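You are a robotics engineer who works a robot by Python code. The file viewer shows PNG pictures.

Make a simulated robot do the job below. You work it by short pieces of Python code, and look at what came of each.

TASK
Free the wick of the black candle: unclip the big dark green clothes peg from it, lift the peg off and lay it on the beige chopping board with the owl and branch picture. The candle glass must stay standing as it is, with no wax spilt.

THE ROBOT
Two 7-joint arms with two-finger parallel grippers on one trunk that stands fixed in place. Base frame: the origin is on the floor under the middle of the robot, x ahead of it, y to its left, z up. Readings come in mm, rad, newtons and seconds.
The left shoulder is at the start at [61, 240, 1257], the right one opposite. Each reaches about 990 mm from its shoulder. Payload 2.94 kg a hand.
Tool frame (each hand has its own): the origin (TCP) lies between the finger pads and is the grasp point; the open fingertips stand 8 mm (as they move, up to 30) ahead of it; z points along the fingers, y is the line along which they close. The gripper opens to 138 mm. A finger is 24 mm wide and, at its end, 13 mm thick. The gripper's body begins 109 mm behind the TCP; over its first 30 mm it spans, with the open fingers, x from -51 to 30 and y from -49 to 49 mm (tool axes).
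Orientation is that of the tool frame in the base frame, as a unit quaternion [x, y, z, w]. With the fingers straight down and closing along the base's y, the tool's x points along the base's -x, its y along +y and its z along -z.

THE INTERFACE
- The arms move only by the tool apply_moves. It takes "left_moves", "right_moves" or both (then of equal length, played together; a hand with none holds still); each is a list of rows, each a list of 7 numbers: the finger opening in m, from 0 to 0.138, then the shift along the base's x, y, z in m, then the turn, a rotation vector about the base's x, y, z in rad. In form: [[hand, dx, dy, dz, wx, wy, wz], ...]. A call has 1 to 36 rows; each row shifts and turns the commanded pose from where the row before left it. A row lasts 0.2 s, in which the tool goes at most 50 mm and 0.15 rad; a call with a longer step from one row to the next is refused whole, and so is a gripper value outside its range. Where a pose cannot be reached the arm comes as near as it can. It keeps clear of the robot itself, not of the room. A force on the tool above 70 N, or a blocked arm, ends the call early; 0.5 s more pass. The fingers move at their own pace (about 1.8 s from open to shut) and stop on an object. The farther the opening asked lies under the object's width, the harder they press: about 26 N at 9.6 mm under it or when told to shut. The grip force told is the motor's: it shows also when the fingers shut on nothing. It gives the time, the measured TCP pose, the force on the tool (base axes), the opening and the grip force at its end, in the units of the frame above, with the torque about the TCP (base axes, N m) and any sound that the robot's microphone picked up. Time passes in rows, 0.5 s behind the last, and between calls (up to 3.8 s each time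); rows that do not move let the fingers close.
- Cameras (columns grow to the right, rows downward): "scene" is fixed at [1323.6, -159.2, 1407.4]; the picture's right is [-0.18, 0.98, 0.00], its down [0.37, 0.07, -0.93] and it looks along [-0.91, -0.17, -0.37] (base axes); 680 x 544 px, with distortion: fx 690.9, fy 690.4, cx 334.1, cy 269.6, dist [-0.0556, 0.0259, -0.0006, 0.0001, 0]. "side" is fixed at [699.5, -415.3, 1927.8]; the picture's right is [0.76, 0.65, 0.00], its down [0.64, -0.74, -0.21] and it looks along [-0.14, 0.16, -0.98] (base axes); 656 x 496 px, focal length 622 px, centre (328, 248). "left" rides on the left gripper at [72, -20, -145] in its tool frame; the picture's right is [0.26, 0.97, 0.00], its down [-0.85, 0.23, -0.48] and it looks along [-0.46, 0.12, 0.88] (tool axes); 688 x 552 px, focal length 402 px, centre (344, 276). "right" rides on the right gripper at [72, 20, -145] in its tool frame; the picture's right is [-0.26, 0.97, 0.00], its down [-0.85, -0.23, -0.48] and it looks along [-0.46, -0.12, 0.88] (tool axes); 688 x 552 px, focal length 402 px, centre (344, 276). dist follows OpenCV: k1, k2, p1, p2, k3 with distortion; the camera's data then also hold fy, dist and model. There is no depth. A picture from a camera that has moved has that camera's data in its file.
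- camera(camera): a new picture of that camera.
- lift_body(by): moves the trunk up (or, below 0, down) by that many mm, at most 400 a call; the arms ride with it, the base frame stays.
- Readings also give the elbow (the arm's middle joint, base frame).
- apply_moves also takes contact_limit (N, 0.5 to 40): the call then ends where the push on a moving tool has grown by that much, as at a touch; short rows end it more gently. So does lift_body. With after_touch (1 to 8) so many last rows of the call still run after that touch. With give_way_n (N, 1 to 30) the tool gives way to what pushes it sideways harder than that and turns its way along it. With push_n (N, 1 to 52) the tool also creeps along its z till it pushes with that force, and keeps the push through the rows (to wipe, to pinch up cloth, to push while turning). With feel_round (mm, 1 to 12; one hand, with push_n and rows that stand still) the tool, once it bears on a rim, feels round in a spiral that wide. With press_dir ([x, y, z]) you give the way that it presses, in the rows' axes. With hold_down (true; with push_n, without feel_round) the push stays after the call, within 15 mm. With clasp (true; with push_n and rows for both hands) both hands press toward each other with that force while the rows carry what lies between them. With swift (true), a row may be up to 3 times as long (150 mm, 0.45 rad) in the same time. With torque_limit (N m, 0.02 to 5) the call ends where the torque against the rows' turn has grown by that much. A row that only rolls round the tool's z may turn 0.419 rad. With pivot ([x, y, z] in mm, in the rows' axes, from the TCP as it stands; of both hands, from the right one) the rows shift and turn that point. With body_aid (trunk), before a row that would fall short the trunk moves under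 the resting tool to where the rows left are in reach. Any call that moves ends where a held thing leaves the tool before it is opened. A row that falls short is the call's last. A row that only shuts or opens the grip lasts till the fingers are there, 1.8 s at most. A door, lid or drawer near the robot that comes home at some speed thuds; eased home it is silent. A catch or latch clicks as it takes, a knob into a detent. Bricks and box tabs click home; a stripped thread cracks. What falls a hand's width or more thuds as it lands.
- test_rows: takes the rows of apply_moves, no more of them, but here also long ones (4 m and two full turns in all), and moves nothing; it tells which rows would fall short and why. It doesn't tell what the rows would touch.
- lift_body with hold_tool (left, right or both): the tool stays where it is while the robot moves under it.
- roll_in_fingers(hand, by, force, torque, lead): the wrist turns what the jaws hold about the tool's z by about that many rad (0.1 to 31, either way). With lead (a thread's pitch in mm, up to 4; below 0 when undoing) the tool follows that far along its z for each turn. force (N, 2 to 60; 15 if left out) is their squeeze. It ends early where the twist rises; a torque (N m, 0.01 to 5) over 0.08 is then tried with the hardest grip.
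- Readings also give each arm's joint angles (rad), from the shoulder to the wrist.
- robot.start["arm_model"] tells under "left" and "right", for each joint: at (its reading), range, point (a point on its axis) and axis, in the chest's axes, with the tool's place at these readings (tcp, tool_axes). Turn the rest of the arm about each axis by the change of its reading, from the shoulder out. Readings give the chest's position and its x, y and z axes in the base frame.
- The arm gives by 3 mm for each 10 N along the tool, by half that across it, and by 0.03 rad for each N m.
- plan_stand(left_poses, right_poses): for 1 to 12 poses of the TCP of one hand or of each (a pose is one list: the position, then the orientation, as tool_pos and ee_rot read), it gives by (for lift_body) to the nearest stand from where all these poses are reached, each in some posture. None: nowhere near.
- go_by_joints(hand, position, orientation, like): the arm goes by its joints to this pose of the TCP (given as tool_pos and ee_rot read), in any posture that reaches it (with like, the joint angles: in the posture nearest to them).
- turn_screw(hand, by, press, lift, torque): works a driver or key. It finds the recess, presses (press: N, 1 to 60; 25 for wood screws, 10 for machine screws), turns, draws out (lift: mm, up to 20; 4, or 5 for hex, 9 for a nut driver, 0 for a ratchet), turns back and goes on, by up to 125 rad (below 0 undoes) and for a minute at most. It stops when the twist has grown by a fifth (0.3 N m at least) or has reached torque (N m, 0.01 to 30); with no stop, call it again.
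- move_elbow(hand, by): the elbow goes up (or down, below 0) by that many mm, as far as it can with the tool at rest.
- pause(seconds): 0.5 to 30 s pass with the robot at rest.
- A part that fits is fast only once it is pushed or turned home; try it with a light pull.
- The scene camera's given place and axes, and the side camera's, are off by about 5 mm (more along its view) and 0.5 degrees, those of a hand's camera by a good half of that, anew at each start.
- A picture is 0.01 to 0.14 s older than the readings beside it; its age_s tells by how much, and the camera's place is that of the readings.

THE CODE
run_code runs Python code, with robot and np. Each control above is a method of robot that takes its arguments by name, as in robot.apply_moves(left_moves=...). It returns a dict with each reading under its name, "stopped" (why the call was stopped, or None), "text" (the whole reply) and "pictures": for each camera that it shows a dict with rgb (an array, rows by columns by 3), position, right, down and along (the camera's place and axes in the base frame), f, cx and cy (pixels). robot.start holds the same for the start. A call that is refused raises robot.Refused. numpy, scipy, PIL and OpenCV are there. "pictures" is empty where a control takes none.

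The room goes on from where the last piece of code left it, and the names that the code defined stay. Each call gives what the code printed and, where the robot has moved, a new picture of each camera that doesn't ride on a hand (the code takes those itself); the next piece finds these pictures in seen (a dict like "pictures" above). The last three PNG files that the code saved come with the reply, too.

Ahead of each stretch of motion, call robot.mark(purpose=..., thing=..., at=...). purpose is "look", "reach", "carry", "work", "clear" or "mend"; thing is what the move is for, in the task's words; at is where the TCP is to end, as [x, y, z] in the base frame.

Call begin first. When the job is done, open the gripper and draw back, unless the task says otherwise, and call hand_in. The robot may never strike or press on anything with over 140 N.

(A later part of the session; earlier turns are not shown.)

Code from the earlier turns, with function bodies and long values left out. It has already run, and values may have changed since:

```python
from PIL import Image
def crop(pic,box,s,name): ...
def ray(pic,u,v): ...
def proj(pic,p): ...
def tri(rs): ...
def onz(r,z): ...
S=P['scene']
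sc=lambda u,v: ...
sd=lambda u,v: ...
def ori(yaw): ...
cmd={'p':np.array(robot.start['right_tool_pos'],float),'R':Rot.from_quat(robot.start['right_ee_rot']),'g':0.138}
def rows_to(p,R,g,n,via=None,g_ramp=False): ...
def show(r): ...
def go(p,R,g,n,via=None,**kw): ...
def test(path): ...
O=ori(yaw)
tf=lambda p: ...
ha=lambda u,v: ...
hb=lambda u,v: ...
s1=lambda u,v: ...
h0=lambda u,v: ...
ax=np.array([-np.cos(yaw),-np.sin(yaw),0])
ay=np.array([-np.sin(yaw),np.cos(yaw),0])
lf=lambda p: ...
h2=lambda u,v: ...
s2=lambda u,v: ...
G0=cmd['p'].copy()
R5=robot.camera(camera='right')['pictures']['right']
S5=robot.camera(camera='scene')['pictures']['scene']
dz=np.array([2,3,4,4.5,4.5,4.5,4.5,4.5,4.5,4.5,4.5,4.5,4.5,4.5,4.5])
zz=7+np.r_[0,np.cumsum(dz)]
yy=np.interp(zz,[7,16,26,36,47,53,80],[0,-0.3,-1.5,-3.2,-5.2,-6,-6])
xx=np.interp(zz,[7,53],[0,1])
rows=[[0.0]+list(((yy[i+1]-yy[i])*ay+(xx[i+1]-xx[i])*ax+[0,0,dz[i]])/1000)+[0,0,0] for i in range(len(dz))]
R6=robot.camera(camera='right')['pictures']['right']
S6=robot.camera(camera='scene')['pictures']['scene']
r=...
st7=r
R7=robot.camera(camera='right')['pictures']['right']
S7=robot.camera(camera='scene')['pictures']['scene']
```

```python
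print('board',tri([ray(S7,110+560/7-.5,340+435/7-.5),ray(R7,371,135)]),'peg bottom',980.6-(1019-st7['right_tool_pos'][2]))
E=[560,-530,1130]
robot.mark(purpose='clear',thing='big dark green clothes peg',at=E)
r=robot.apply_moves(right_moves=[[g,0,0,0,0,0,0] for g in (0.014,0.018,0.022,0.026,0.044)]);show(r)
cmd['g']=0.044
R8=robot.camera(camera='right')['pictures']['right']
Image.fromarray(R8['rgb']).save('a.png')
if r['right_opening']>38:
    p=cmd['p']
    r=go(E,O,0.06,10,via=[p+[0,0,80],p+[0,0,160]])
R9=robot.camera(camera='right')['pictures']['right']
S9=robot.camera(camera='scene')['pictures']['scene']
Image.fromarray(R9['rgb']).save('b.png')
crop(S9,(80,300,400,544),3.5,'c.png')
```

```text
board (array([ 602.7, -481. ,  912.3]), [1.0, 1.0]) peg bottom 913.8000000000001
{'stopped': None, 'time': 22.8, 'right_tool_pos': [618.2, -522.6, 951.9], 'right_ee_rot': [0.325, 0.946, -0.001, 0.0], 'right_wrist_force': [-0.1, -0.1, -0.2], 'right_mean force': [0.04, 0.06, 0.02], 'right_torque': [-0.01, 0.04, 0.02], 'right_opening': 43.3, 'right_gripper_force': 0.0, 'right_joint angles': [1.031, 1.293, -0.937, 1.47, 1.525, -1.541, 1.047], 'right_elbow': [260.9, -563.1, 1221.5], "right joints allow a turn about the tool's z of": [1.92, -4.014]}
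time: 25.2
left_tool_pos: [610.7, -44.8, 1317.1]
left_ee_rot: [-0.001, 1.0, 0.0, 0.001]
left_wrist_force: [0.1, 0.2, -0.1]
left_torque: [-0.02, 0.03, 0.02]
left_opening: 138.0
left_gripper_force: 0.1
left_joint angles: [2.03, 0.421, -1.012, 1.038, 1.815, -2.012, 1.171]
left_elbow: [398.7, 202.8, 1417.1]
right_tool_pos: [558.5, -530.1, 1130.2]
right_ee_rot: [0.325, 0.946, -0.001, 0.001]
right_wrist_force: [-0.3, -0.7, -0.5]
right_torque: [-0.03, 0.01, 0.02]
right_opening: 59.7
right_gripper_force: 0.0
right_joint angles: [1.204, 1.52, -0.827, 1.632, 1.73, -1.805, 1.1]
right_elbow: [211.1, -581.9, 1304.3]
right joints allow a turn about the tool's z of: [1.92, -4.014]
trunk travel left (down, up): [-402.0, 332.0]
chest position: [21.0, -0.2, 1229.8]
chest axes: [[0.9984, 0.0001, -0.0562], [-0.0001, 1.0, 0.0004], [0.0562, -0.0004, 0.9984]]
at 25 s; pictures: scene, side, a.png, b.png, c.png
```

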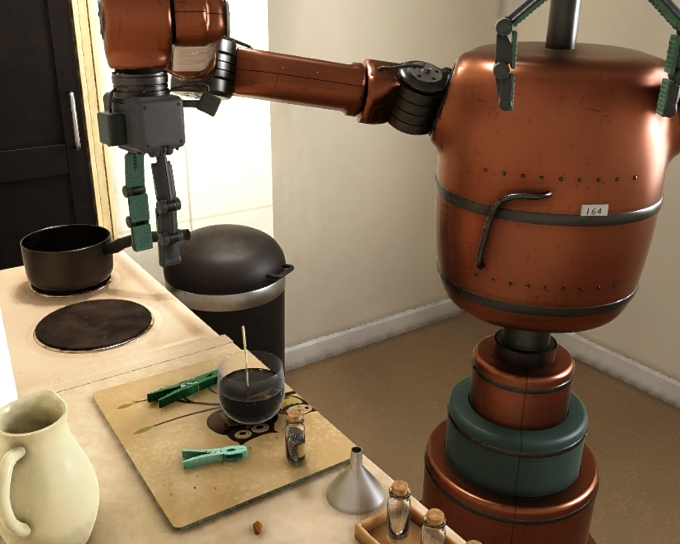

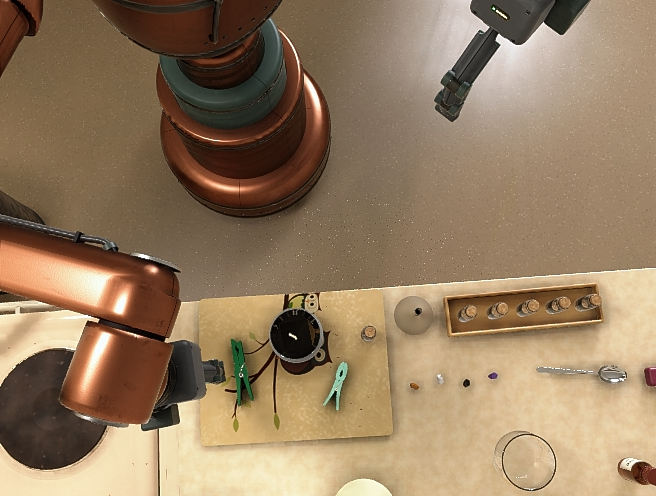

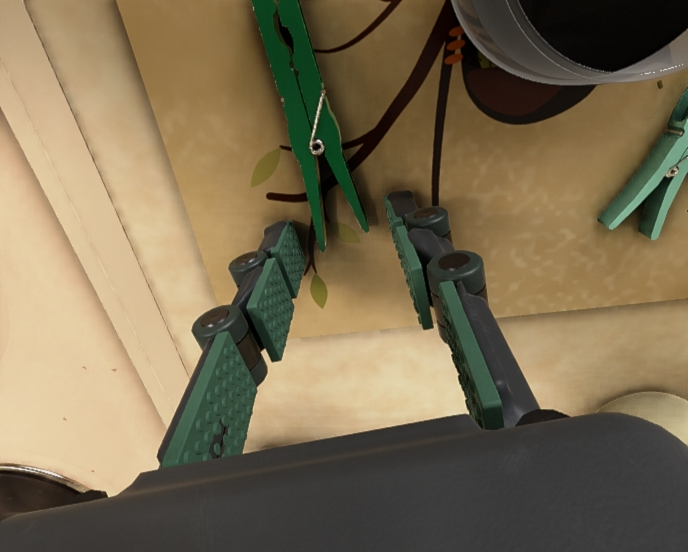

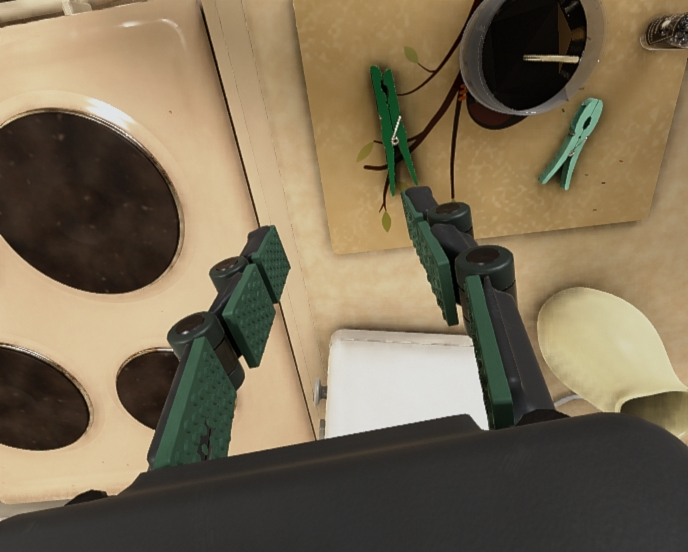

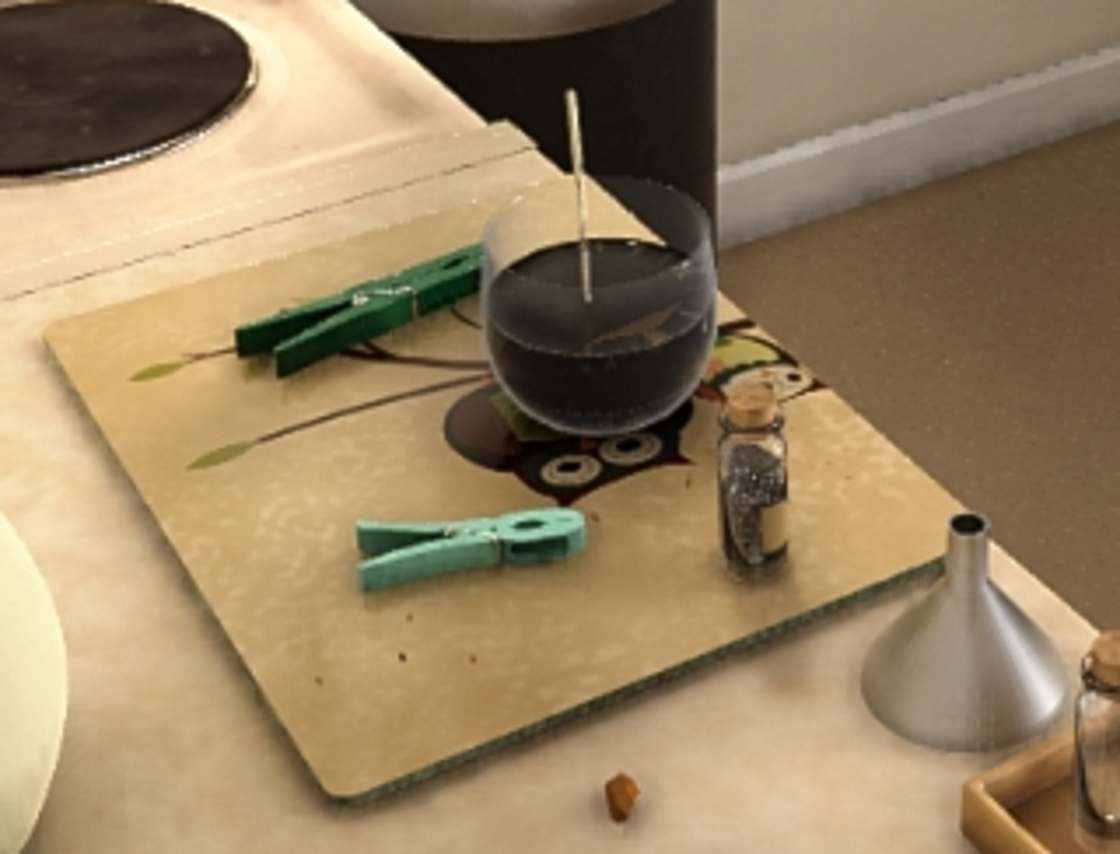

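Request:
hand_in()

```text
Handed in.
```

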